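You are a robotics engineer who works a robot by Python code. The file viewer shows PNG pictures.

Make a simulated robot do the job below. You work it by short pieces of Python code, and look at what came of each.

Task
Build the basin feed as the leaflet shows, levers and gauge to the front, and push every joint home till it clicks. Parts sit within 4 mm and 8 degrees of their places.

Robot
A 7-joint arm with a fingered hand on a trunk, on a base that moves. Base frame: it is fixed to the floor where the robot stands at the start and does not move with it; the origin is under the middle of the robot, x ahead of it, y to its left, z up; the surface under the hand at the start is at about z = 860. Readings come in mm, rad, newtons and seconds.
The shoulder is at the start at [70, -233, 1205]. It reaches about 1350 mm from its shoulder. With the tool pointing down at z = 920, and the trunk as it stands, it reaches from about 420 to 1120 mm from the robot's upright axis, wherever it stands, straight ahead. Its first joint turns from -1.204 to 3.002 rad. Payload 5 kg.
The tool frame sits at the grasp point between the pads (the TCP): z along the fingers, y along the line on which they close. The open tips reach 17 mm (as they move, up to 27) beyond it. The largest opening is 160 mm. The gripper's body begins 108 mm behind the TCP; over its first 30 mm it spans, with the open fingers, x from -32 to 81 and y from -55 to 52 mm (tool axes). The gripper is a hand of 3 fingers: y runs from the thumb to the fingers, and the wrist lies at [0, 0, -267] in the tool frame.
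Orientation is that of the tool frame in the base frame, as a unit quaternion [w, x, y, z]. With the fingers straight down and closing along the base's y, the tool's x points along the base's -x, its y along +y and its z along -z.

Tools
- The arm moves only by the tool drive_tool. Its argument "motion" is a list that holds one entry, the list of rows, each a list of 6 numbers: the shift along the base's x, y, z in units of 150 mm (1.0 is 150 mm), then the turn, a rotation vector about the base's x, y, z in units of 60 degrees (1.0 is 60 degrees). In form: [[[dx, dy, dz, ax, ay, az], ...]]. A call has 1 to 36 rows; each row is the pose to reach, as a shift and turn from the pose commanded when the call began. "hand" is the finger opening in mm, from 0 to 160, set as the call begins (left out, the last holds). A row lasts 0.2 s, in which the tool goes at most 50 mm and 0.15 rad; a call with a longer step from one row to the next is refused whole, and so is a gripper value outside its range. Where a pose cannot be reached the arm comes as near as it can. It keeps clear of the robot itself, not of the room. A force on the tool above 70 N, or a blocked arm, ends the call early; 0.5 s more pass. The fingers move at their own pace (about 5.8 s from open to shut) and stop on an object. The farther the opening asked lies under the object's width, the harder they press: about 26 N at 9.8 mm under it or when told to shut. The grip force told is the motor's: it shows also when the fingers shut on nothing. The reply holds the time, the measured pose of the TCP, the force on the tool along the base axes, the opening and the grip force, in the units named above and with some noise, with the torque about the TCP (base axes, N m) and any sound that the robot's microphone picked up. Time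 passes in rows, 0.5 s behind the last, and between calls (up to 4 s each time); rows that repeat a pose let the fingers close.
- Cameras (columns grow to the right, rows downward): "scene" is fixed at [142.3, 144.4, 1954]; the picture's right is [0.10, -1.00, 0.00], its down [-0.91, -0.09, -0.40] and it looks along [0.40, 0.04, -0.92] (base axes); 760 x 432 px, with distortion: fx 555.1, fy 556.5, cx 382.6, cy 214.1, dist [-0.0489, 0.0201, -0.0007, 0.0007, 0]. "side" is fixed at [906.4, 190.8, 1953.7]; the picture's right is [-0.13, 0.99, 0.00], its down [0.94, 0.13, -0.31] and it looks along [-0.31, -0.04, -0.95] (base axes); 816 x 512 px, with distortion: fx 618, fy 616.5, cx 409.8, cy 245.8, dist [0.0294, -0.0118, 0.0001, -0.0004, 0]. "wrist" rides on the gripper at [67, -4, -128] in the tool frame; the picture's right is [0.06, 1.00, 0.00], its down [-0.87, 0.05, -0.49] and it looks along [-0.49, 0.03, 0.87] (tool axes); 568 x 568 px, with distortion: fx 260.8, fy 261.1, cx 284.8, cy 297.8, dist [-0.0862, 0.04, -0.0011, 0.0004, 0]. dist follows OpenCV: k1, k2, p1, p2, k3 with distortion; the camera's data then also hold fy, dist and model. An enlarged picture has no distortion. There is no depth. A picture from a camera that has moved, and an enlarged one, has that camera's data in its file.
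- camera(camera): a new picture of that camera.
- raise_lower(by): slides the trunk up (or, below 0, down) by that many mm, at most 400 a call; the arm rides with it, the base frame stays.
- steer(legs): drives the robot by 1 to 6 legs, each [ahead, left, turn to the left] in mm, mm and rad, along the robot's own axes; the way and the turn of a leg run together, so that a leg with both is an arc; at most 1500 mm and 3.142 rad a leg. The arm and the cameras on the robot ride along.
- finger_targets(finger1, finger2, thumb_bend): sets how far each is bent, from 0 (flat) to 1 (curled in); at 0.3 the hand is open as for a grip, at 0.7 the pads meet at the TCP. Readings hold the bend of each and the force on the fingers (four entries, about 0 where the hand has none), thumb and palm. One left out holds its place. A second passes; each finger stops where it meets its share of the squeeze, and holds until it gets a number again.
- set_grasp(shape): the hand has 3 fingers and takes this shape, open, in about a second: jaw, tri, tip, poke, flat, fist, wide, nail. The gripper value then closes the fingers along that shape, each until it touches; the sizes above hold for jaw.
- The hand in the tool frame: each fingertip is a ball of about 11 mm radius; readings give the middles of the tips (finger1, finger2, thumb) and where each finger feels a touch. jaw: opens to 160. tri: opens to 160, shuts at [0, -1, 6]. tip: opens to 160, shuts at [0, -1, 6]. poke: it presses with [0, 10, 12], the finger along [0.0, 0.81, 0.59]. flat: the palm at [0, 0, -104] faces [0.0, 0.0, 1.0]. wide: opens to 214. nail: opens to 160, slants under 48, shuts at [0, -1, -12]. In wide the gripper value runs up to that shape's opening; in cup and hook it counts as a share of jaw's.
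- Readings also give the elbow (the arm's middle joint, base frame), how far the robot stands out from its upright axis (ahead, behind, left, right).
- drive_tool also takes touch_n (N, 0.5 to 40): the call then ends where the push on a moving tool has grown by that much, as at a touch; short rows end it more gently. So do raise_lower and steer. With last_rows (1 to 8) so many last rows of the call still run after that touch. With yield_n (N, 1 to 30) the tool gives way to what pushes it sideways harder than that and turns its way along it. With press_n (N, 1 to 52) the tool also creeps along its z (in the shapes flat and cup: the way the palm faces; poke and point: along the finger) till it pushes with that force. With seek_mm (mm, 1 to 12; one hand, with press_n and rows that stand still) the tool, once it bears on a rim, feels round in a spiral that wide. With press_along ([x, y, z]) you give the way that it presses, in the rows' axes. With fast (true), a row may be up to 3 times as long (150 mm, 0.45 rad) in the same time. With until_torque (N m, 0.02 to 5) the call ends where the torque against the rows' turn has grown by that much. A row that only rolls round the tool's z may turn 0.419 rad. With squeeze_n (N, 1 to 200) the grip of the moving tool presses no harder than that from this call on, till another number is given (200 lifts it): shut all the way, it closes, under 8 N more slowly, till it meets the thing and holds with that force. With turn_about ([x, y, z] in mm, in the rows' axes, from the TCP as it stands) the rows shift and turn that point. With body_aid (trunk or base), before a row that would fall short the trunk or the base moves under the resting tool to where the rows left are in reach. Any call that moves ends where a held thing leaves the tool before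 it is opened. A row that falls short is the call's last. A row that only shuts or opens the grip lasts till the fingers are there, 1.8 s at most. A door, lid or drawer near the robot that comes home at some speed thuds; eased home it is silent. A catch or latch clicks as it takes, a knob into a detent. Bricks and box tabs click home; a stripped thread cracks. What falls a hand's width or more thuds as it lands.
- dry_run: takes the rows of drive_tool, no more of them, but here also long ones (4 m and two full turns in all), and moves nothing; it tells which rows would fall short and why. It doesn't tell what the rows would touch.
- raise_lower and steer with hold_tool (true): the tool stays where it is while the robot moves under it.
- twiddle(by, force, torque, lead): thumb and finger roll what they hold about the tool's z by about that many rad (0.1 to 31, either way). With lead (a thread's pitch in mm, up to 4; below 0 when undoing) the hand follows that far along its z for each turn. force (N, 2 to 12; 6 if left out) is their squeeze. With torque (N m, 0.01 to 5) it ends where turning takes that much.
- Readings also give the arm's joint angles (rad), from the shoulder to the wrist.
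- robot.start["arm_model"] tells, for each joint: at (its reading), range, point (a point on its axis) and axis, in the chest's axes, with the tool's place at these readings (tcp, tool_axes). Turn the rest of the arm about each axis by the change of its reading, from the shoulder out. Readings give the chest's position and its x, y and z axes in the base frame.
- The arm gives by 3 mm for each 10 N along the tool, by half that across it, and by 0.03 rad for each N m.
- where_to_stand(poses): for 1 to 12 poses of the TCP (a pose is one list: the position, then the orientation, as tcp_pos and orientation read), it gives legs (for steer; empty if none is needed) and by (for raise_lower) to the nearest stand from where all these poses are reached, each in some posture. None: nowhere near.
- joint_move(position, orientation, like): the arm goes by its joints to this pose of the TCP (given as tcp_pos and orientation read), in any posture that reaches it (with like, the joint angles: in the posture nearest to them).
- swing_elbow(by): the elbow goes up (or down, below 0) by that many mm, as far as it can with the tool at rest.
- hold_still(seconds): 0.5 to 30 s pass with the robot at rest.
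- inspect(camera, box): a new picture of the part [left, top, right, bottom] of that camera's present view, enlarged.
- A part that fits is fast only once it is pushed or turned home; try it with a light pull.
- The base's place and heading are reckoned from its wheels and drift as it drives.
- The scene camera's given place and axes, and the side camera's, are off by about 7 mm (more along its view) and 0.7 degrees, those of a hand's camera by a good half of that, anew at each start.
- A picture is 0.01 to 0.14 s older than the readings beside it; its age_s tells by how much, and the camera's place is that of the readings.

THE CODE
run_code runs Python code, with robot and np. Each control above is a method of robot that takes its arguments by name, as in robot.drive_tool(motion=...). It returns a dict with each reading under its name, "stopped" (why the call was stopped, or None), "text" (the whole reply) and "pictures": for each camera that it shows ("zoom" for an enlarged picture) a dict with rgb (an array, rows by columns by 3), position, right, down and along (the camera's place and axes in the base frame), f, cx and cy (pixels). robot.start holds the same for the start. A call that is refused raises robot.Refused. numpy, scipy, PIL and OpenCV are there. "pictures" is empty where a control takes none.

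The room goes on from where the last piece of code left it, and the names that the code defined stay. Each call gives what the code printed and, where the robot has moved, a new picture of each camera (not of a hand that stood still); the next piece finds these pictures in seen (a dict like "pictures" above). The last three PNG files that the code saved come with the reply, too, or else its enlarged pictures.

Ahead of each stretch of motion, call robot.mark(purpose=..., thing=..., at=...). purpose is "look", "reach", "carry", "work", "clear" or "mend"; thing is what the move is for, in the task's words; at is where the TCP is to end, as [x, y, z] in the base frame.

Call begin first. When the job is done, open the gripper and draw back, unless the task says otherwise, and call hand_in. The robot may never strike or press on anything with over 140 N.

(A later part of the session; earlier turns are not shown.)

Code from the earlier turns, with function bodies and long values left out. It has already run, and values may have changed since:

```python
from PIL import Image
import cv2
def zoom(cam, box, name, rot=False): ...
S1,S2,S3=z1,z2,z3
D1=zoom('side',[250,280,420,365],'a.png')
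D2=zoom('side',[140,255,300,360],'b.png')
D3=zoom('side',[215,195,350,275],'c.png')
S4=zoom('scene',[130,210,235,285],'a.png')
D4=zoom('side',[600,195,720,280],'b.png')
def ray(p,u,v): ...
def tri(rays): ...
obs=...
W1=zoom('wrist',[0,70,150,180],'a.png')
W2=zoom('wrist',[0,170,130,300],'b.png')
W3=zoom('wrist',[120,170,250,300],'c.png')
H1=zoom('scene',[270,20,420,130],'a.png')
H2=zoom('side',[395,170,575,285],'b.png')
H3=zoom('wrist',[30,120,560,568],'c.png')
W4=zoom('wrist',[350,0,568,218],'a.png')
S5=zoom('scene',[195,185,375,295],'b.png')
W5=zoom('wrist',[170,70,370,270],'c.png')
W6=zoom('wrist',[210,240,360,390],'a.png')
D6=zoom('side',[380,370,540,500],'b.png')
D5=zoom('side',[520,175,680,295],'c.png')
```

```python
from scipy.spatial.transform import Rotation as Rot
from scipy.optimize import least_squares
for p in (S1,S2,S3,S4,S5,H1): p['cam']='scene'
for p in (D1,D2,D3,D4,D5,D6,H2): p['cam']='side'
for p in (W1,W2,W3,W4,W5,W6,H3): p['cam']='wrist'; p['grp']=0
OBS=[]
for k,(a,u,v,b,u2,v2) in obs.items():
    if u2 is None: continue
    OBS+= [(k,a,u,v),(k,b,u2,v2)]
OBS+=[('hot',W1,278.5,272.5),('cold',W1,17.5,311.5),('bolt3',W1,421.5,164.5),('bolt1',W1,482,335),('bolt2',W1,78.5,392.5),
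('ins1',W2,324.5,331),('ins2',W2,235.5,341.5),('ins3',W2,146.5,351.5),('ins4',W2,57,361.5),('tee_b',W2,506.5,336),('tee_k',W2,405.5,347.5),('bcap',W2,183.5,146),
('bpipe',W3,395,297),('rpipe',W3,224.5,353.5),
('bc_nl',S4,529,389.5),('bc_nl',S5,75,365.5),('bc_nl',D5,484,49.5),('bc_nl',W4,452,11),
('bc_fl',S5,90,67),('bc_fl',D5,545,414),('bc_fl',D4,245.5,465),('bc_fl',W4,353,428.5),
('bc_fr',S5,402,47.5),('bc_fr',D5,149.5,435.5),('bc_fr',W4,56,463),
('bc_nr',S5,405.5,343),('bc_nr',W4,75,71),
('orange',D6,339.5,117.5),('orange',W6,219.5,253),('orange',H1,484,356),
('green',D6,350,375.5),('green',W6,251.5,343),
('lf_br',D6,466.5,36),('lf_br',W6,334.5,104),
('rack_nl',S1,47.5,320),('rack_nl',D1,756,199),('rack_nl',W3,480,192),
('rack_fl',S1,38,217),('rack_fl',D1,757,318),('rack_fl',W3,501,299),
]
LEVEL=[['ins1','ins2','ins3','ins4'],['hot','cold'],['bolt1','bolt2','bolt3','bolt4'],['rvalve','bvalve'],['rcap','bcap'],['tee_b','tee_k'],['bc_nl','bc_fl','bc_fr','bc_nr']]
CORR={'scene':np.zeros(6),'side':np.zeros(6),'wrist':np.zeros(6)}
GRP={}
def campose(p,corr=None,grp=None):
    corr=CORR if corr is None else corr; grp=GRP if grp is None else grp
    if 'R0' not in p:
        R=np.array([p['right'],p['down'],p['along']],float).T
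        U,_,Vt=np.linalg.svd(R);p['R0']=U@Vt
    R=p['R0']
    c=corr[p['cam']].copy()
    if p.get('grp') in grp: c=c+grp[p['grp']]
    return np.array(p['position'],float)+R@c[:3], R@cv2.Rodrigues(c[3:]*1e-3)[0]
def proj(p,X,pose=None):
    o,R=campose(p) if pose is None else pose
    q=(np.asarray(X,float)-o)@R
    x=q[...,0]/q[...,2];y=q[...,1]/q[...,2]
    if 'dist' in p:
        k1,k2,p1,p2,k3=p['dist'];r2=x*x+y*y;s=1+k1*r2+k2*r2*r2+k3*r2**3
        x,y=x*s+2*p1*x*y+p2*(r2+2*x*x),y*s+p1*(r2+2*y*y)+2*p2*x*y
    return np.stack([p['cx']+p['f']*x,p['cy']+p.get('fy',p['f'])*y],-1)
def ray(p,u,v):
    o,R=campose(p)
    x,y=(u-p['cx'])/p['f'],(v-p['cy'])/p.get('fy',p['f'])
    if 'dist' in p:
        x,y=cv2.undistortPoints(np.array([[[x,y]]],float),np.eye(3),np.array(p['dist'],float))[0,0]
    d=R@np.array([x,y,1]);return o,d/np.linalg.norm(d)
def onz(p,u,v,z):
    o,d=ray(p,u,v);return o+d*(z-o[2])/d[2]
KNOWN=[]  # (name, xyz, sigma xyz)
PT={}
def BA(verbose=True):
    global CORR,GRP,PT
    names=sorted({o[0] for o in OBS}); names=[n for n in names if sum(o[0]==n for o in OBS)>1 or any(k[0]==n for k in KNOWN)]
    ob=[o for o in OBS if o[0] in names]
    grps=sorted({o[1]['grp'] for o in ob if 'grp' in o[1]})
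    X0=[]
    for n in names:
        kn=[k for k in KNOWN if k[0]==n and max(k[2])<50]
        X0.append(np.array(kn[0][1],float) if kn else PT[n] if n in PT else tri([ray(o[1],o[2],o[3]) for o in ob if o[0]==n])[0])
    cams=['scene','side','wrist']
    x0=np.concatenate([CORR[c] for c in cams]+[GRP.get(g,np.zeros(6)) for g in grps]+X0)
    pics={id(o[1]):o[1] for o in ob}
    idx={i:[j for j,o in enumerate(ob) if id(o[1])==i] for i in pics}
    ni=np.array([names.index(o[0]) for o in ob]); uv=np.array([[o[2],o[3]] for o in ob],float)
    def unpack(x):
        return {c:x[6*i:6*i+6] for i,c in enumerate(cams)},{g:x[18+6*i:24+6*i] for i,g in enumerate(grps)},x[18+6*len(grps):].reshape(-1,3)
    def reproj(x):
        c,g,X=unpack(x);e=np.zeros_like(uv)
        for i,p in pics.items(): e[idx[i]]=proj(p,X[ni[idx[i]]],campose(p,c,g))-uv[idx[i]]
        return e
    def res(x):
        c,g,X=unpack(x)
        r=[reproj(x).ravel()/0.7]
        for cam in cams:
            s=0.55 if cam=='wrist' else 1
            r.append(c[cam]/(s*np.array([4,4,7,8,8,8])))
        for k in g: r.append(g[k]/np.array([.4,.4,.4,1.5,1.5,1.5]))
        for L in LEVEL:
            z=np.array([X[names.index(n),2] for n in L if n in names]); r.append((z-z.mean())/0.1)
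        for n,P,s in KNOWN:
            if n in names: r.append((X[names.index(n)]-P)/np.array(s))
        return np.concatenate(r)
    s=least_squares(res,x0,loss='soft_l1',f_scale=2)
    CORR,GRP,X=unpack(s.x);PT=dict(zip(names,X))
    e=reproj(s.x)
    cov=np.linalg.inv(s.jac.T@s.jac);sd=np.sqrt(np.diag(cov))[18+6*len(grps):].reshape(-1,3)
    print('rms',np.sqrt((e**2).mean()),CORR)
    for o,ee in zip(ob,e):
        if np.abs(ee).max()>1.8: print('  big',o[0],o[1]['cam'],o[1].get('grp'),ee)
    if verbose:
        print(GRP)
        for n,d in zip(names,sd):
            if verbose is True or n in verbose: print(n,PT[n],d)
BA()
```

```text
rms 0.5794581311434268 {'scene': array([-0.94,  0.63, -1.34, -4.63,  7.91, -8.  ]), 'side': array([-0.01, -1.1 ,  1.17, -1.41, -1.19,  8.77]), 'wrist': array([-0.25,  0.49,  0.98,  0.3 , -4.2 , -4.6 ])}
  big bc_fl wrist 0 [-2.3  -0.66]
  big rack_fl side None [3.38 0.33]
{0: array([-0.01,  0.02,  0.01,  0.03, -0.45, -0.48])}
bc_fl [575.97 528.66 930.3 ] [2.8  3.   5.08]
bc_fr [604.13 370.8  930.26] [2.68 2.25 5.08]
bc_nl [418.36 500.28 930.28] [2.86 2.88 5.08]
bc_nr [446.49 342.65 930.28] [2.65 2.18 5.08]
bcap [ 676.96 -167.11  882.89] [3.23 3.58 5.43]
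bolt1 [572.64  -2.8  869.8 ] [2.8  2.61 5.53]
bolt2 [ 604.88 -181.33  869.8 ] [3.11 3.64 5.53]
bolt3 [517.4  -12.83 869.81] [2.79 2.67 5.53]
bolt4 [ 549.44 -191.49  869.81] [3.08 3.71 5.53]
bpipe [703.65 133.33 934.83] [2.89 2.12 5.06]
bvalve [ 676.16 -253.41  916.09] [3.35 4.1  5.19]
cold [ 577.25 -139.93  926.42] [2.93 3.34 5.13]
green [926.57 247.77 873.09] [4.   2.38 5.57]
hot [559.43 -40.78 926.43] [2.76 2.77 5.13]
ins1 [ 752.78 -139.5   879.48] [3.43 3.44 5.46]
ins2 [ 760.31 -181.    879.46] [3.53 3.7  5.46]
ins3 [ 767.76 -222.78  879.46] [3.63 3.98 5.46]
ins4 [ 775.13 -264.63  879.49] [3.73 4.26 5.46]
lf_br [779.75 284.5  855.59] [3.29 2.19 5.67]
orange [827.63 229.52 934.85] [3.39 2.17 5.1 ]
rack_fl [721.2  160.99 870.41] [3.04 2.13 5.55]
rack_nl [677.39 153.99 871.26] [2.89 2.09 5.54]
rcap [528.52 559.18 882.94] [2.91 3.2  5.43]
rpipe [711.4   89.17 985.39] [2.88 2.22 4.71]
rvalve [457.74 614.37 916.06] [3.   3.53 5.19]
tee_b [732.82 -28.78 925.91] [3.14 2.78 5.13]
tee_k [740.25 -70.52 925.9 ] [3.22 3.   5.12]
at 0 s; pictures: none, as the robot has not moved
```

```python
OBS=[o for o in OBS if o[0] not in('rack_fl',)]
R0=np.diag([-1.,1,-1])
def Ryaw(d): return Rot.from_euler('z',d,degrees=True).as_matrix()@R0
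def Rq(q): return Rot.from_quat([q[1],q[2],q[3],q[0]]).as_matrix()
def quat(R):
    q=Rot.from_matrix(R).as_quat();return [q[3],q[0],q[1],q[2]]
def yawof(R):
    M=R@R0; return np.degrees(np.arctan2(M[1,0]-M[0,1],M[0,0]+M[1,1]))
last=robot.start
CMD={'p':np.array(last['tcp_pos'],float),'yaw':0.0}
def path_rows(wps,v=42,w=7.5,blend=30,acc=3,start=None):
    st=CMD if start is None else start
    P=[np.r_[st['p'],st['yaw']]]+[np.array(x,float) for x in wps]
    cost=lambda d: np.maximum(np.linalg.norm(d[...,:3],axis=-1)/v,np.abs(d[...,3])/w)
    pts=[P[0]]
    for i in range(1,len(P)-1):
        a,b=P[i-1]-P[i],P[i+1]-P[i]
        fa=min(.5,blend/max(np.linalg.norm(a[:3]),1e-6));fb=min(.5,blend/max(np.linalg.norm(b[:3]),1e-6))
        for t in np.linspace(0,1,15): pts.append(P[i]+(1-t)**2*fa*a+t**2*fb*b)
    pts.append(P[-1]);pts=np.array(pts)
    s=np.r_[0,np.cumsum(cost(np.diff(pts,axis=0)))];L=s[-1]
    n=1
    while True:
        k=np.arange(n);sp=np.minimum(1,np.minimum(k+.7,n-k-.3)/acc)
        if sp.sum()>=L: break
        n+=1
    ss=np.cumsum(sp)/sp.sum()*L
    Q=np.array([np.interp(ss,s,pts[:,j]) for j in range(4)]).T-P[0]
    return [[q[0]/150,q[1]/150,q[2]/150,0,0,q[3]/60] for q in Q.tolist()]
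def show(r,full=False):
    R=Rq(r['orientation'])
    print('t',r['time'],'tcp',r['tcp_pos'],'yaw %.2f'%yawof(R),'tilt',R[:2,2]*1000,'F',r['ft_force'],'T',r['torque'],'w',r['width'],'g',r['grip_force'],'stop',r['stopped'])
    skip=('time','tcp_pos','orientation','ft_force','torque','width','grip_force','shape','elbow','trunk','robot x','stands','chest','bend')
    print('   ',' | '.join(l for l in r['text'].split('\n') if full or not l.startswith(skip)))
def move(wps,hold=0,v=42,w=7.5,blend=30,acc=3,**kw):
    global last
    rows=path_rows(wps,v,w,blend,acc) if len(wps) else []
    rows+= [rows[-1] if rows else [0]*6]*hold
    r=robot.drive_tool(motion=[rows],**kw);last=r
    if len(wps): CMD['p']=np.array(wps[-1][:3],float);CMD['yaw']=wps[-1][3]
    print(len(rows),'rows; cmd',CMD);show(r);return r
def dry(wps):
    P0=np.r_[CMD['p'],CMD['yaw']]
    rows=[[*(np.array(x[:3])-P0[:3])/150,0,0,(x[3]-P0[3])/60] for x in wps]
    print(robot.dry_run(motion=[[list(map(float,r)) for r in rows]])['text'])
dry([(775,-262,990,10),(775,-262,890,10),(775,-262,990,10),(560,-40,990,10),(560,-40,940,10),(560,-40,1130,10),(577,-140,1130,10),(577,-140,940,10)])
dry([(458,614,1020,80),(458,614,1020,160),(458,614,910,160),(458,614,1060,160),(500,300,1060,80),(560,-40,1060,10),(560,-40,960,10)])
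dry([(528,559,1020,100),(528,559,885,100),(528,559,1020,100),(560,-40,1150,100),(560,-40,1100,100),(577,-120,1100,100)])
print(tri([ray(S4,283,213),ray(D4,492,220)]),tri([ray(S2,617,323),ray(D2,145,87)]))
```

```text
every row is in reach
fingertips at the last pose, as now bent (base frame): [[546.0, -52.0, 934.0], [576.0, -47.0, 934.0], [593.0, -229.0, 936.0]]
would fall short: row 1, 2, 3, 4, 5 (row 1: the arm would meet the robot's body; short by 259.0 mm and 0.803 rad; another posture of the arm reaches the last pose; with body_aid the robot looks for a place from which the rows are in reach)
fingertips at the last pose, as now bent (base frame): [[529.0, 48.0, 954.0], [559.0, 53.0, 954.0], [576.0, -129.0, 956.0]]
would fall short: row 1, 2, 3, 4 (row 1: the arm would meet the robot's body; short by 200.0 mm and 0.925 rad; another posture of the arm reaches the last pose; with body_aid the robot looks for a place from which the rows are in reach)
fingertips at the last pose, as now bent (base frame): [[491.0, -149.0, 1094.0], [485.0, -119.0, 1094.0], [667.0, -102.0, 1096.0]]
(array([480.57, 610.65, 900.61]), [array([ 0.  , -0.07, -0.03]), array([-0.  ,  0.07,  0.03])]) (array([ 668.78, -275.6 ,  901.71]), [array([-0.02,  0.29, -0.12]), array([ 0.02, -0.29,  0.12])])
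at 0 s; pictures: scene, wrist, side
```

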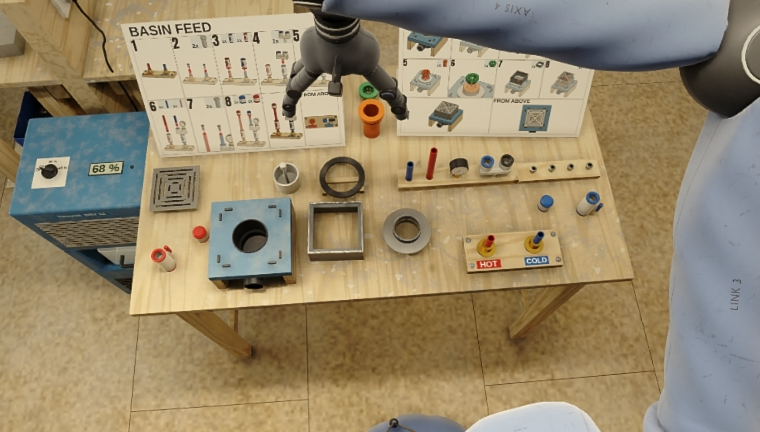

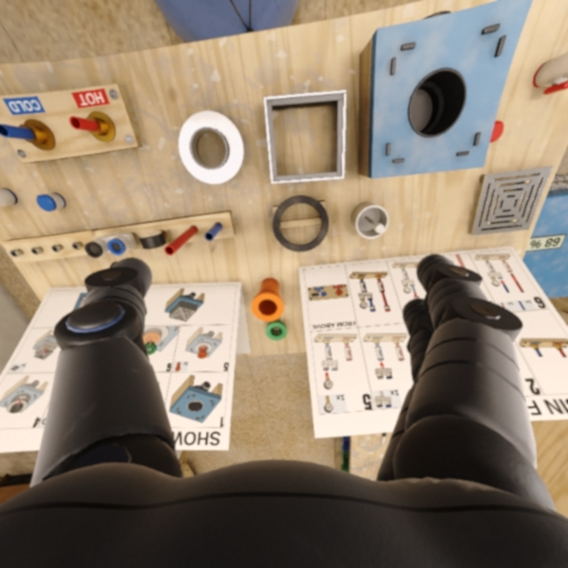

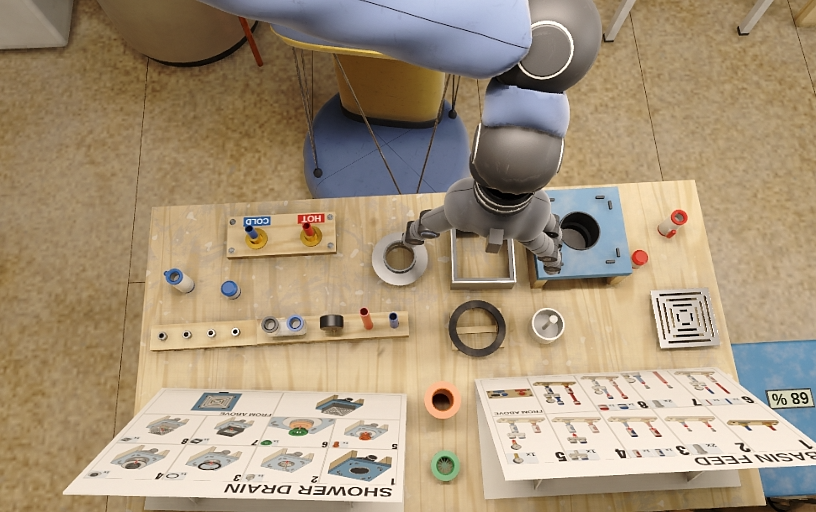

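```python
def pose(x,y,z,yaw): return [x,y,z]+[float(a) for a in quat(Ryaw(yaw))]
allp=[pose(775,-262,890,10),pose(560,-40,940,10),pose(560,-40,1150,10),pose(577,-140,940,10),pose(458,614,910,170),pose(458,614,1050,170),pose(528,559,885,100),pose(528,559,1020,100),pose(676,-253,910,72),pose(703,133,935,100),pose(577,-120,1130,100)]
print(robot.where_to_stand(poses=allp)['text'])
print(robot.where_to_stand(poses=allp[4:8])['text'])
dry([(458,614,1020,80),(458,614,910,170)])
dry([(560,-40,1000,10),(520,300,1050,80),(458,614,1020,170),(458,614,910,170)])
dry([(560,-40,1000,10),(520,300,1050,80),(528,559,1020,100),(528,559,885,100)])
for uv in [(131,314),(633,278)]:
    p=dict(robot.start['pictures']['scene']);p['cam']='scene';print(onz(p,*uv,853))
```

```text
legs: [[0.0, 75.0, 0.0], [0.0, 0.0, 0.262]]
by: 0.0
legs: [[0.0, 75.0, 0.0], [0.0, 0.0, 0.262]]
by: 0.0
would fall short: row 1, 2 (row 1: the arm would meet the robot's body; short by 259.0 mm and 0.803 rad; no clear posture reaches the last pose from here; it does with the base 0.0 mm ahead and 200.0 to the left; with body_aid the robot looks for a place from which the rows are in reach)
fingertips at the last pose, as now bent (base frame): [[457.0, 524.0, 904.0], [427.0, 529.0, 904.0], [474.0, 706.0, 906.0]]
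would fall short: row 3, 4 (row 3: the arm would meet the robot's body; short by 225.0 mm and 1.082 rad; no clear posture reaches the last pose from here; it does with the base 0.0 mm ahead and 200.0 to the left; with body_aid the robot looks for a place from which the rows are in reach)
fingertips at the last pose, as now bent (base frame): [[457.0, 524.0, 904.0], [427.0, 529.0, 904.0], [474.0, 706.0, 906.0]]
would fall short: row 3, 4 (row 3: the arm would meet the robot's body; short by 153.0 mm and 0.209 rad; no clear posture reaches the last pose from here; it does with the base 0.0 mm ahead and 200.0 to the left; it does with the tool turned by [0.524, 0.087, 0.0] rad about the base axes; with body_aid the robot looks for a place from which the rows are in reach)
fingertips at the last pose, as now bent (base frame): [[442.0, 530.0, 879.0], [436.0, 560.0, 879.0], [618.0, 577.0, 881.0]]
[347.49 665.67 853.  ]
[ 529.98 -353.07  853.  ]
at 0 s; pictures: scene, wrist, side
```

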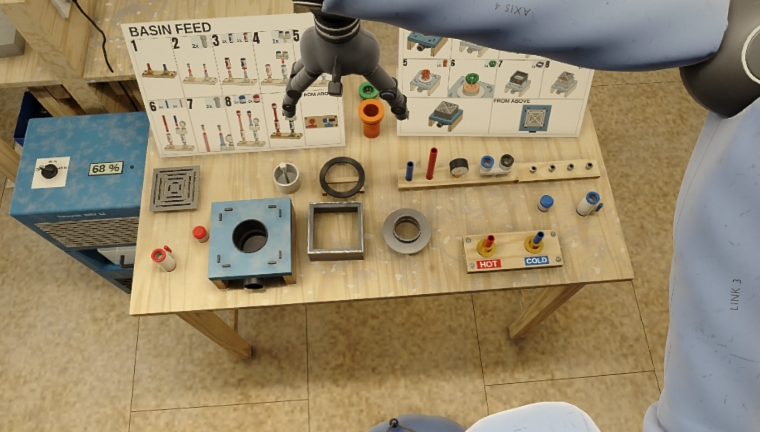

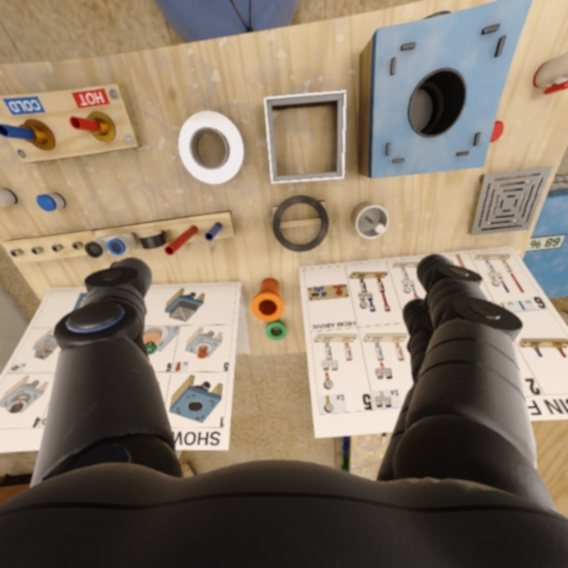

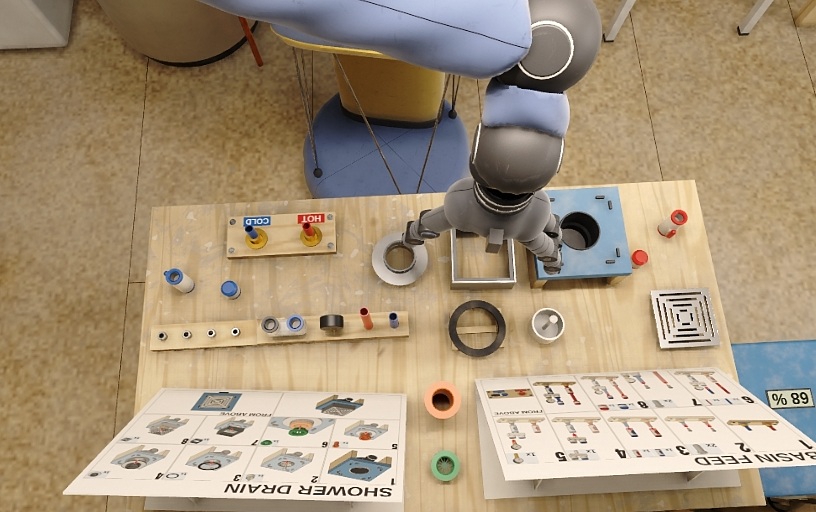

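```python
def dry_at(stand,wps):
    sx,sy,th=stand;c,s=np.cos(th),np.sin(th)
    w2=[(c*(x-sx)+s*(y-sy),-s*(x-sx)+c*(y-sy),z,a-np.degrees(th)) for x,y,z,a in wps]
    P0=np.r_[CMD['p'],CMD['yaw']]
    rows=[[*(np.array(x[:3])-P0[:3])/150,0,0,(x[3]-P0[3])/60] for x in w2]
    print(stand,robot.dry_run(motion=[[list(map(float,r)) for r in rows]])['text'].split('\n')[0][:170])
for st in [(0,75,.262),(0,120,.3),(0,150,.35),(-20,100,.45),(0,0,.5),(-30,220,.18)]:
    dry_at(st,[(775,-262,990,10),(775,-262,890,10),(560,-40,990,10),(560,-40,940,10),(577,-140,940,10),(520,300,1060,80),(458,614,1060,170),(458,614,910,170),(458,614,1060,170),(560,-40,1060,10),(560,-40,960,10)])
    dry_at(st,[(560,-40,1150,10),(528,559,1020,100),(528,559,885,100),(528,559,1020,100),(560,-40,1150,100),(560,-40,1100,100),(577,-120,1100,100),(677,-167,885,100),(676,-253,910,72)])
```

```text
(0, 75, 0.262) would fall short: row 7 (row 7: the arm would meet the robot's body; short by 29.0 mm and 0.14 rad; another posture of the arm reaches the last pose; with body_aid the ro
(0, 75, 0.262) every row is in reach
(0, 120, 0.3) every row is in reach
(0, 120, 0.3) would fall short: row 9 (row 9: joint 3, 5 at its end (1 is at the shoulder); short by 4.0 mm and 0.017 rad; another posture of the arm reaches the last pose; with body_a
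(0, 150, 0.35) would fall short: row 1, 2, 3, 5 (row 1: joint 3, 5 at its end (1 is at the shoulder); short by 117.0 mm and 0.017 rad; another posture of the arm reaches the last pose; 
(0, 150, 0.35) would fall short: row 7, 8, 9 (row 7: joint 1, 3, 5 at its end (1 is at the shoulder); short by 35.0 mm and 0.0 rad; another posture of the arm reaches the last pose; wit
(-20, 100, 0.45) would fall short: row 1, 2, 3, 5 (row 1: joint 3, 5 at its end (1 is at the shoulder); short by 165.0 mm and 0.035 rad; another posture of the arm reaches the last pose; 
(-20, 100, 0.45) would fall short: row 7, 8, 9 (row 7: joint 1, 3, 5 at its end (1 is at the shoulder); short by 44.0 mm and 0.0 rad; another posture of the arm reaches the last pose; wit
(0, 0, 0.5) would fall short: row 1, 2, 5, 6 (row 1: joint 3, 5 at its end (1 is at the shoulder); short by 94.0 mm and 0.035 rad; another posture of the arm reaches the last pose; w
(0, 0, 0.5) would fall short: row 9 (row 9: joint 3, 5 at its end (1 is at the shoulder); short by 45.0 mm and 0.244 rad; another posture of the arm reaches the last pose; with body_
(-30, 220, 0.18) every row is in reach
(-30, 220, 0.18) every row is in reach
at 0 s; pictures: scene, wrist, side
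```

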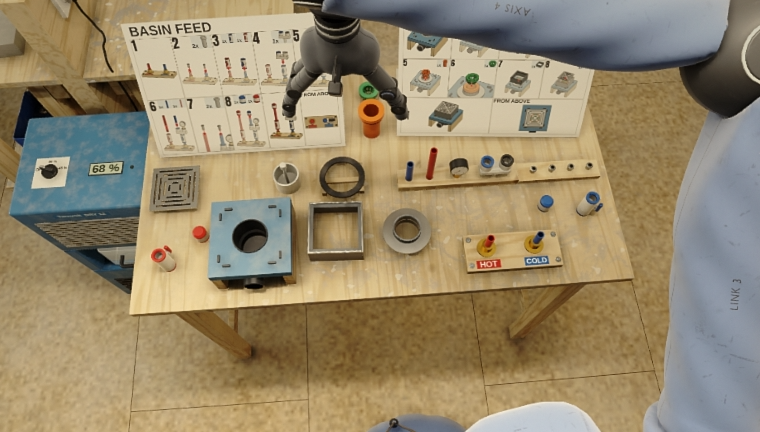

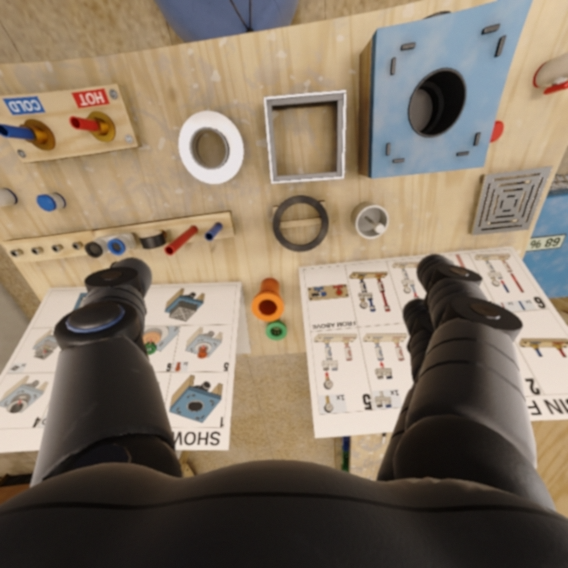

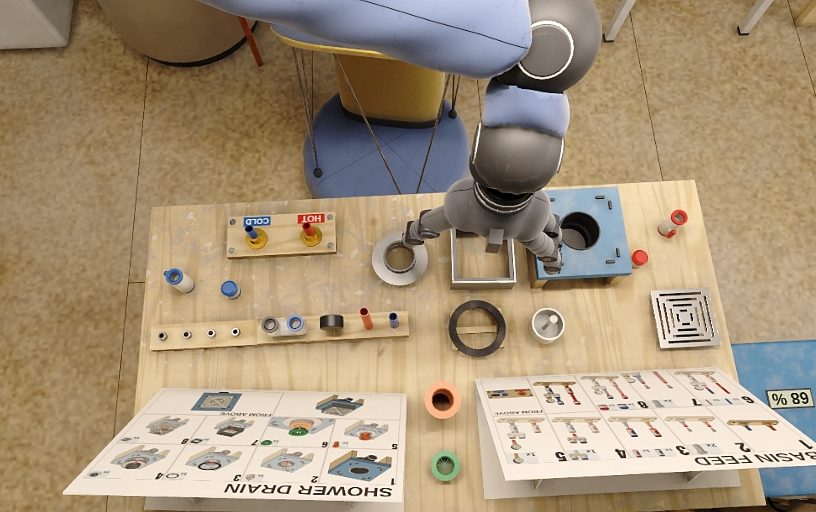

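```python
for st in [(-30,180,.18),(-60,160,.18),(-60,200,.18),(-80,200,.1),(-60,250,0),(-100,200,0),(-100,120,.18),(-60,240,.18)]:
    dry_at(st,[(775,-262,1050,10),(775,-262,890,10),(560,-40,990,10),(560,-40,940,10),(577,-140,940,10),(520,300,1060,80),(458,614,1060,170),(458,614,910,170),(458,614,1060,170),(560,-40,1060,10),(560,-40,960,10)])
    dry_at(st,[(560,-40,1150,10),(528,559,1020,100),(528,559,885,100),(528,559,1020,100),(560,-40,1170,100),(560,-40,1100,100),(577,-120,1170,100),(677,-167,885,100),(676,-253,910,72),(676,-253,1030,72)])
```

```text
(-30, 180, 0.18) every row is in reach
(-30, 180, 0.18) every row is in reach
(-60, 160, 0.18) every row is in reach
(-60, 160, 0.18) every row is in reach
(-60, 200, 0.18) every row is in reach
(-60, 200, 0.18) every row is in reach
(-80, 200, 0.1) every row is in reach
(-80, 200, 0.1) every row is in reach
(-60, 250, 0) every row is in reach
(-60, 250, 0) every row is in reach
(-100, 200, 0) would fall short: row 7 (row 7: the arm would meet the robot's body; short by 29.0 mm and 0.14 rad; another posture of the arm reaches the last pose; with body_aid the ro
(-100, 200, 0) every row is in reach
(-100, 120, 0.18) would fall short: row 7 (row 7: the arm would meet the robot's body; short by 25.0 mm and 0.122 rad; another posture of the arm reaches the last pose; with body_aid the r
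(-100, 120, 0.18) every row is in reach
(-60, 240, 0.18) every row is in reach
(-60, 240, 0.18) would fall short: row 7, 10 (row 7: joint 3, 5 at its end (1 is at the shoulder); short by 16.0 mm and 0.0 rad; another posture of the arm reaches the last pose; with bod
at 0 s; pictures: scene, wrist, side
```

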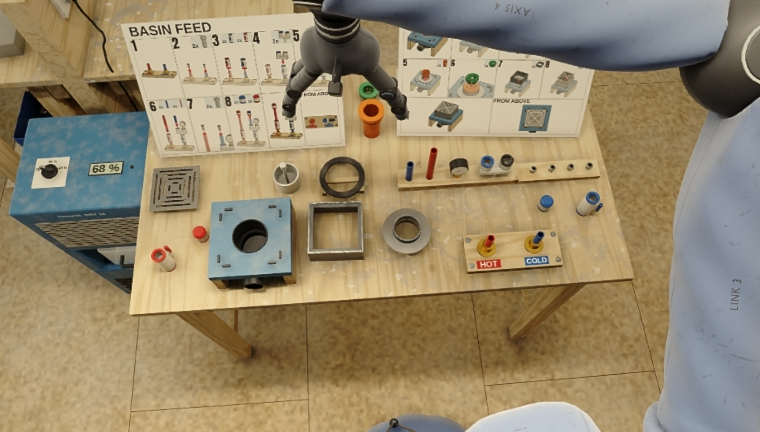

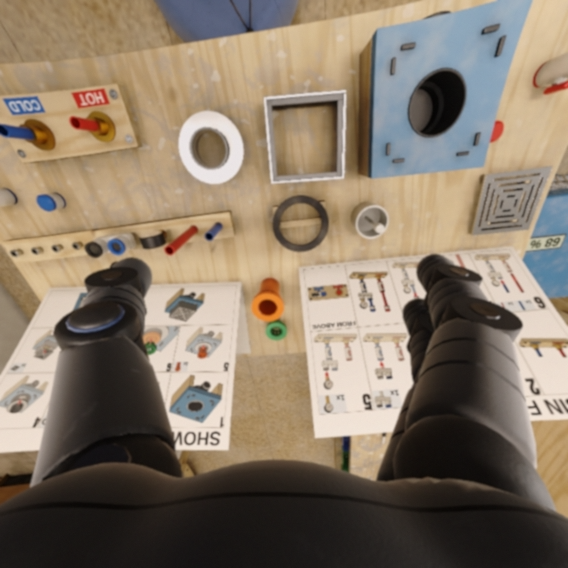

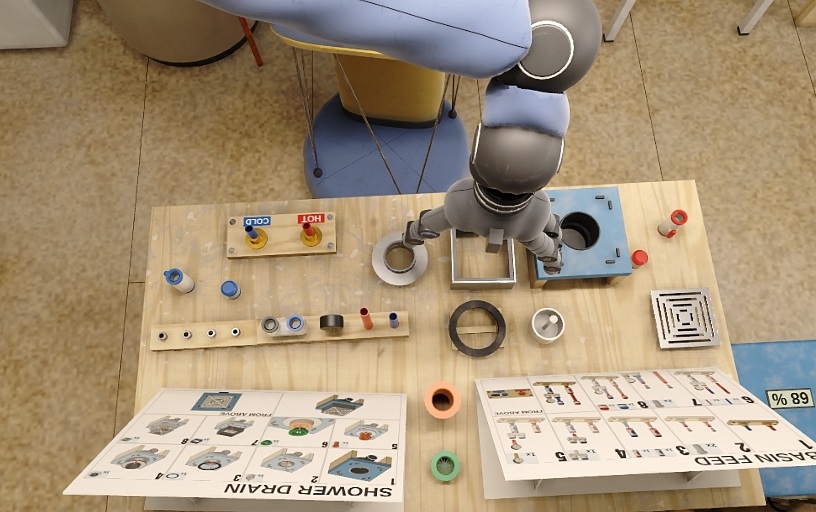

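```python
robot.mark(purpose='reach',thing='first pipe insert',at=[775,-265,895])
r=robot.steer(legs=[[-34,184,0.18]],hold_tool=True);last=r
show(r,True)
CMD['p']=np.array(r['tcp_pos'],float);CMD['yaw']=yawof(Rq(r['orientation']))
NG=[0]
def zoom(cam,box,name=None,rot=False):
    r=robot.inspect(camera=cam,box=[int(round(b)) for b in box]);p=r['pictures']['zoom'];p['cam']=cam
    if cam=='wrist': p['grp']=NG[0]
    if name:
        im=Image.fromarray(p['rgb']); (im.rotate(180) if rot else im).save(name)
    return p
def full(cam):
    r=robot.camera(camera=cam);p=r['pictures'][cam];p['cam']=cam
    if cam=='wrist': p['grp']=NG[0]
    return p
NG[0]=1
print(robot.camera(camera='wrist')['text'])
for i in range(3):
    p=full('wrist');print(p['position'],p['along']*1000,p['right']*1000)
W11=zoom('wrist',[0,70,150,180],'a.png')
W12=zoom('wrist',[0,170,130,300],'b.png')
W14=zoom('wrist',[350,0,568,218],'c.png')
```

```text
t 4.5 tcp [648.3, 245.6, 1206.0] yaw -0.23 tilt [-3.99  4.01] F [-0.1, 1.3, -0.2] T [0.02, 0.01, 0.0] w 159.7 g 0.1 stop None
    time: 4.5 | tcp_pos: [648.3, 245.6, 1206.0] | orientation: [-0.002, 0.002, 1.0, 0.002] | ft_force: [-0.1, 1.3, -0.2] | torque: [0.02, 0.01, 0.0] | width: 159.7 | grip_force: 0.1 | shape: jaw | bend: [0.3, 0.3, 0.3] | finger forces: [0.0, 0.1, 0.0, 0.0, 0.0, 0.0] | fingertips: [[15.0, 89.8, 6.3], [-15.5, 89.6, 6.3], [0.0, -91.8, 5.1]] | joint angles: [2.327, 0.41, -1.873, 1.766, -1.47, 0.675, 1.464] | elbow: [480.9, -158.3, 1559.9] | trunk travel left (down, up): [-595.0, 345.0] | robot x, y, heading: [-51.4, 177.1, 0.175] | stands out: [761.0, 280.0, 280.0, 515.0] | chest position: [-43.3, 175.6, 1204.5] | chest axes: [[0.9843, 0.1763, -0.0043], [-0.1763, 0.9843, 0.0031], [0.0047, -0.0023, 1.0]]
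taken
[ 582.5  242.6 1334.5] [ 486.8   32.4 -872.8] [-57.  998.3   5.4]
[ 582.5  242.6 1334.5] [ 486.8   32.4 -872.8] [-57.  998.3   5.4]
[ 582.5  242.6 1334.5] [ 486.8   32.4 -872.8] [-57.  998.3   5.4]
at 4 s; pictures: scene, wrist, side, a.png, b.png, c.png
```

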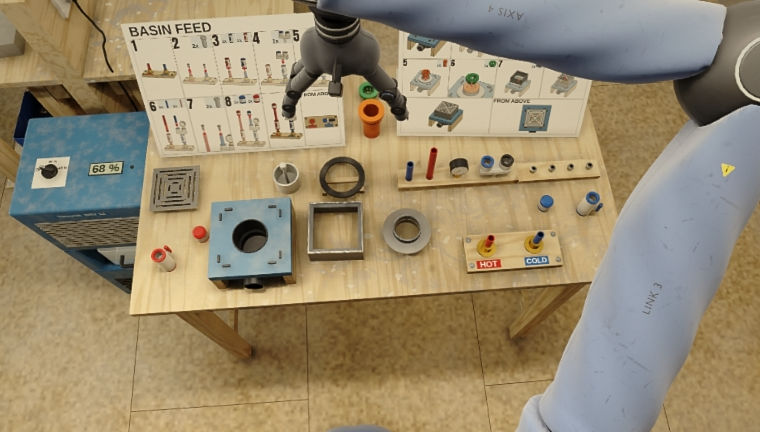

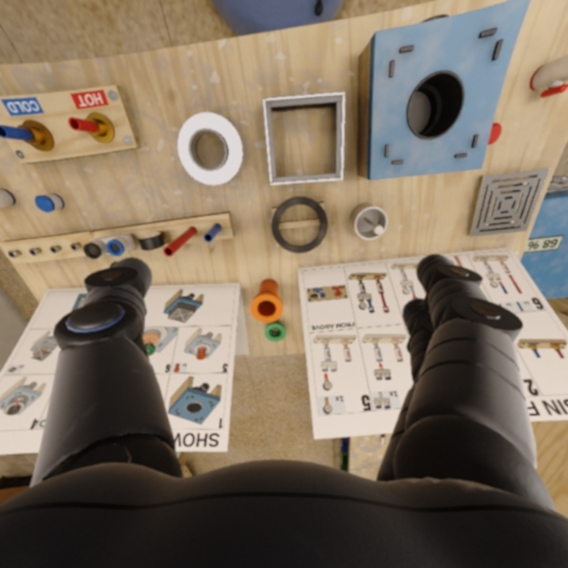

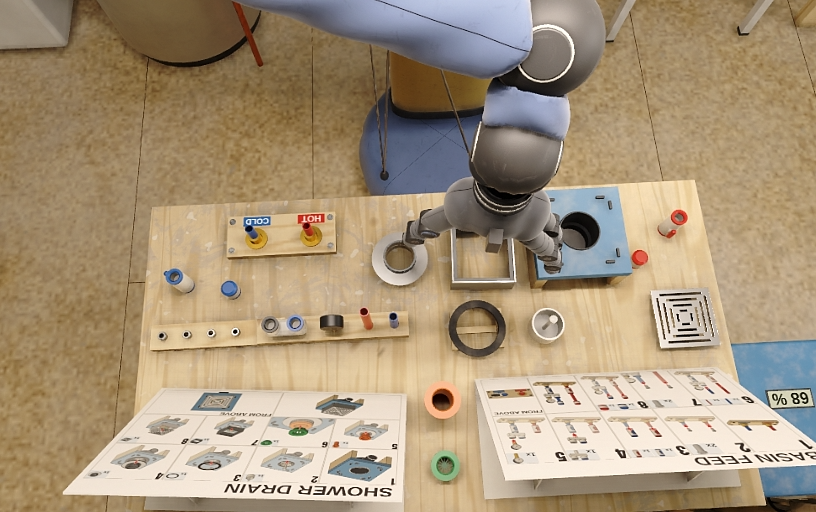

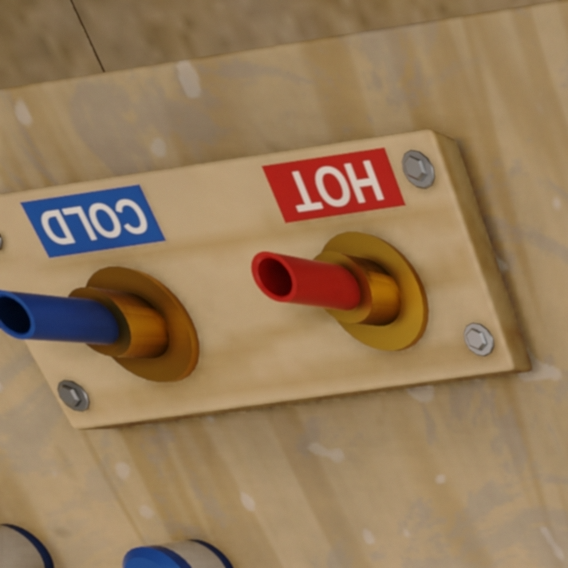

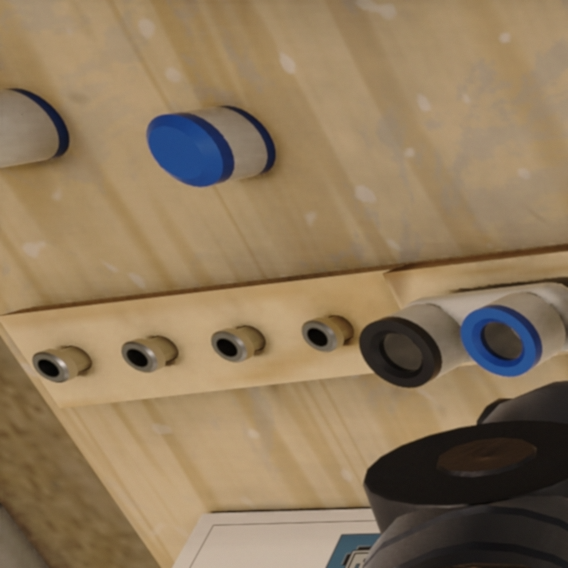

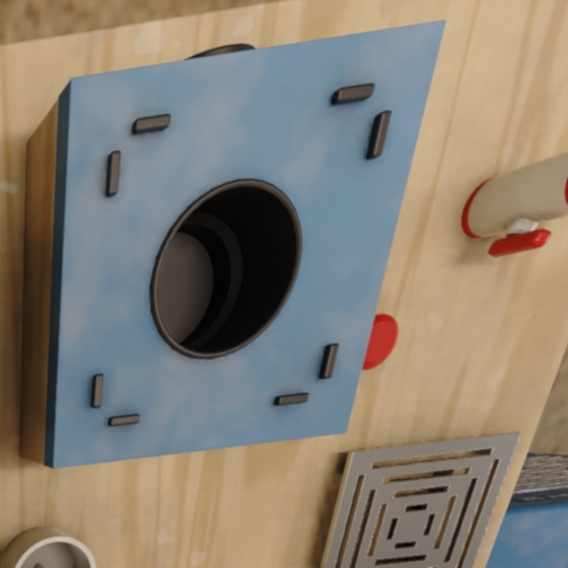

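```python
OBS+=[('hot',W11,273.5,276.5),('cold',W11,12.5,315),('bolt3',W11,418,169),('bolt1',W11,479,339),('bolt2',W11,72.5,395.5),
('ins1',W12,318,335.5),('ins2',W12,228.5,345.5),('ins3',W12,138.5,355.5),('ins4',W12,49,365.5),('tee_b',W12,501,341),('tee_k',W12,400,351.5),('bcap',W12,176.5,150),
('bc_nl',W14,444.5,20),('bc_fl',W14,347,432.5),('bc_fr',W14,53,467),('bc_nr',W14,71.5,77.5)]
import inspect as _i
GSIG={0:np.array([5,5,5,8,8,8.])}
def BA(verbose=True):
    global CORR,GRP,PT
    names=sorted({o[0] for o in OBS}); names=[n for n in names if sum(o[0]==n for o in OBS)>1 or any(k[0]==n for k in KNOWN)]
    ob=[o for o in OBS if o[0] in names]
    grps=sorted({o[1]['grp'] for o in ob if 'grp' in o[1]})
    X0=[]
    for n in names:
        kn=[k for k in KNOWN if k[0]==n and max(k[2])<50]
        X0.append(np.array(kn[0][1],float) if kn else PT[n] if n in PT else tri([ray(o[1],o[2],o[3]) for o in ob if o[0]==n])[0])
    cams=['scene','side','wrist']
    x0=np.concatenate([CORR[c] for c in cams]+[GRP.get(g,np.zeros(6)) for g in grps]+X0)
    pics={id(o[1]):o[1] for o in ob}
    idx={i:[j for j,o in enumerate(ob) if id(o[1])==i] for i in pics}
    ni=np.array([names.index(o[0]) for o in ob]); uv=np.array([[o[2],o[3]] for o in ob],float)
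    def unpack(x):
        return {c:x[6*i:6*i+6] for i,c in enumerate(cams)},{g:x[18+6*i:24+6*i] for i,g in enumerate(grps)},x[18+6*len(grps):].reshape(-1,3)
    def reproj(x):
        c,g,X=unpack(x);e=np.zeros_like(uv)
        for i,p in pics.items(): e[idx[i]]=proj(p,X[ni[idx[i]]],campose(p,c,g))-uv[idx[i]]
        return e
    def res(x):
        c,g,X=unpack(x)
        r=[reproj(x).ravel()/0.7]
        for cam in cams:
            s=0.55 if cam=='wrist' else 1.3
            r.append(c[cam]/(s*np.array([4,4,7,8,8,8])))
        for k in g: r.append(g[k]/GSIG.get(k,np.array([.4,.4,.4,1.5,1.5,1.5])))
        for L in LEVEL:
            z=np.array([X[names.index(n),2] for n in L if n in names]); r.append((z-z.mean())/0.1)
        for n,P,s in KNOWN:
            if n in names: r.append((X[names.index(n)]-P)/np.array(s))
        return np.concatenate(r)
    s=least_squares(res,x0,loss='soft_l1',f_scale=2,max_nfev=40)
    CORR,GRP,X=unpack(s.x);PT=dict(zip(names,X))
    e=reproj(s.x)
    cov=np.linalg.inv(s.jac.T@s.jac);sd=np.sqrt(np.diag(cov))[18+6*len(grps):].reshape(-1,3)
    print('rms',np.sqrt((e**2).mean()),CORR)
    for o,ee in zip(ob,e):
        if np.abs(ee).max()>1.8: print('  big',o[0],o[1]['cam'],o[1].get('grp'),ee)
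    if verbose:
        print(GRP)
        for n,d in zip(names,sd):
            if verbose is True or n in verbose: print(n,PT[n],d)
BA(['ins4','hot','cold'])
def move(wps,hold=0,v=42,w=7.5,blend=30,acc=3,fix=False,**kw):
    global last
    if fix:
        Rm=Rq(last['orientation']);CMD['p']=np.array(last['tcp_pos'],float);CMD['yaw']=CMD['yaw']+(yawof(Rm)-CMD['yaw']+180)%360-180
    rows=path_rows(wps,v,w,blend,acc) if len(wps) else []
    if fix is True:
        tv=Rot.from_matrix(Ryaw(CMD['yaw'])@Rm.T).as_rotvec()
        for i,row in enumerate(rows):
            f=min(1,(i+1)/max(1,len(rows)*.7))
            row[3:]=((Rot.from_euler('z',row[5]*60,degrees=True)*Rot.from_rotvec(tv*f)).as_rotvec()/(np.pi/3)).tolist()
    rows+= [rows[-1] if rows else [0]*6]*hold
    r=robot.drive_tool(motion=[rows],**kw);last=r;NG[0]+=1
    if len(wps): CMD['p']=np.array(wps[-1][:3],float);CMD['yaw']=wps[-1][3]
    print(len(rows),'rows; cmd',CMD);show(r);return r
I=PT['ins4']
r=move([(I[0],I[1]-3,1010,10.2),(I[0],I[1]-3,965,10.2)],v=29,blend=80,hand=24,fix=True)
def zat(cam,X,half=None,name=None):
    p=full(cam);u,v=proj(p,X);H,W=p['rgb'].shape[:2]
    h=half or H/12;w=h*W/H
    u=np.clip(u,w,W-w);v=np.clip(v,h,H-h)
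    return zoom(cam,[u-w,v-h,u+w,v+h],name)
Wa=zat('wrist',(PT['ins4']+PT['ins3'])/2,60,'a.png')
Wb=zat('wrist',(PT['ins1']+PT['bcap'])/2,100,'b.png')
Wc=zat('wrist',PT['bvalve']-[0,0,25],70,'c.png')
```

```text
rms 0.49468725655592477 {'scene': array([ 0.04, -1.24, -0.76, -5.88,  9.96, -4.27]), 'side': array([-4.67, -0.78,  1.56, -0.87,  0.14, 12.77]), 'wrist': array([ 0.78, -0.12,  0.13,  0.86, -3.97, -6.47])}
  big bcap side None [ 0.76 -2.12]
  big bc_fl wrist 0 [-2.03 -0.67]
{0: array([-4.18,  1.53,  1.12,  0.21, -3.09,  4.89]), 1: array([ 0.05, -0.01, -0.01,  0.09, -0.32, -0.8 ])}
cold [ 576.53 -142.81  927.1 ] [3.11 4.01 5.7 ]
hot [559.06 -43.77 927.13] [2.89 3.26 5.69]
ins4 [ 773.49 -268.3   880.2 ] [4.09 5.16 6.09]
24 rows; cmd {'p': array([ 773.49, -271.3 ,  965.  ]), 'yaw': 10.2}
t 10.4 tcp [770.5, -270.3, 967.2] yaw 9.87 tilt [0. 0.] F [0.1, 0.3, 0.0] T [-0.03, 0.0, 0.01] w 25.7 g 0.1 stop None
    finger forces: [0.0, 0.1, 0.1, 0.0, 0.0, 0.1] | fingertips: [[15.6, 22.8, 6.4], [-15.7, 22.8, 6.3], [-0.5, -23.7, 5.1]] | joint angles: [2.367, 1.004, -2.489, 1.679, -1.321, 0.363, 0.539] | joints allow a turn about the tool's z of: [2.443, -3.491]
at 10 s; pictures: scene, wrist, side, a.png, b.png, c.png
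```

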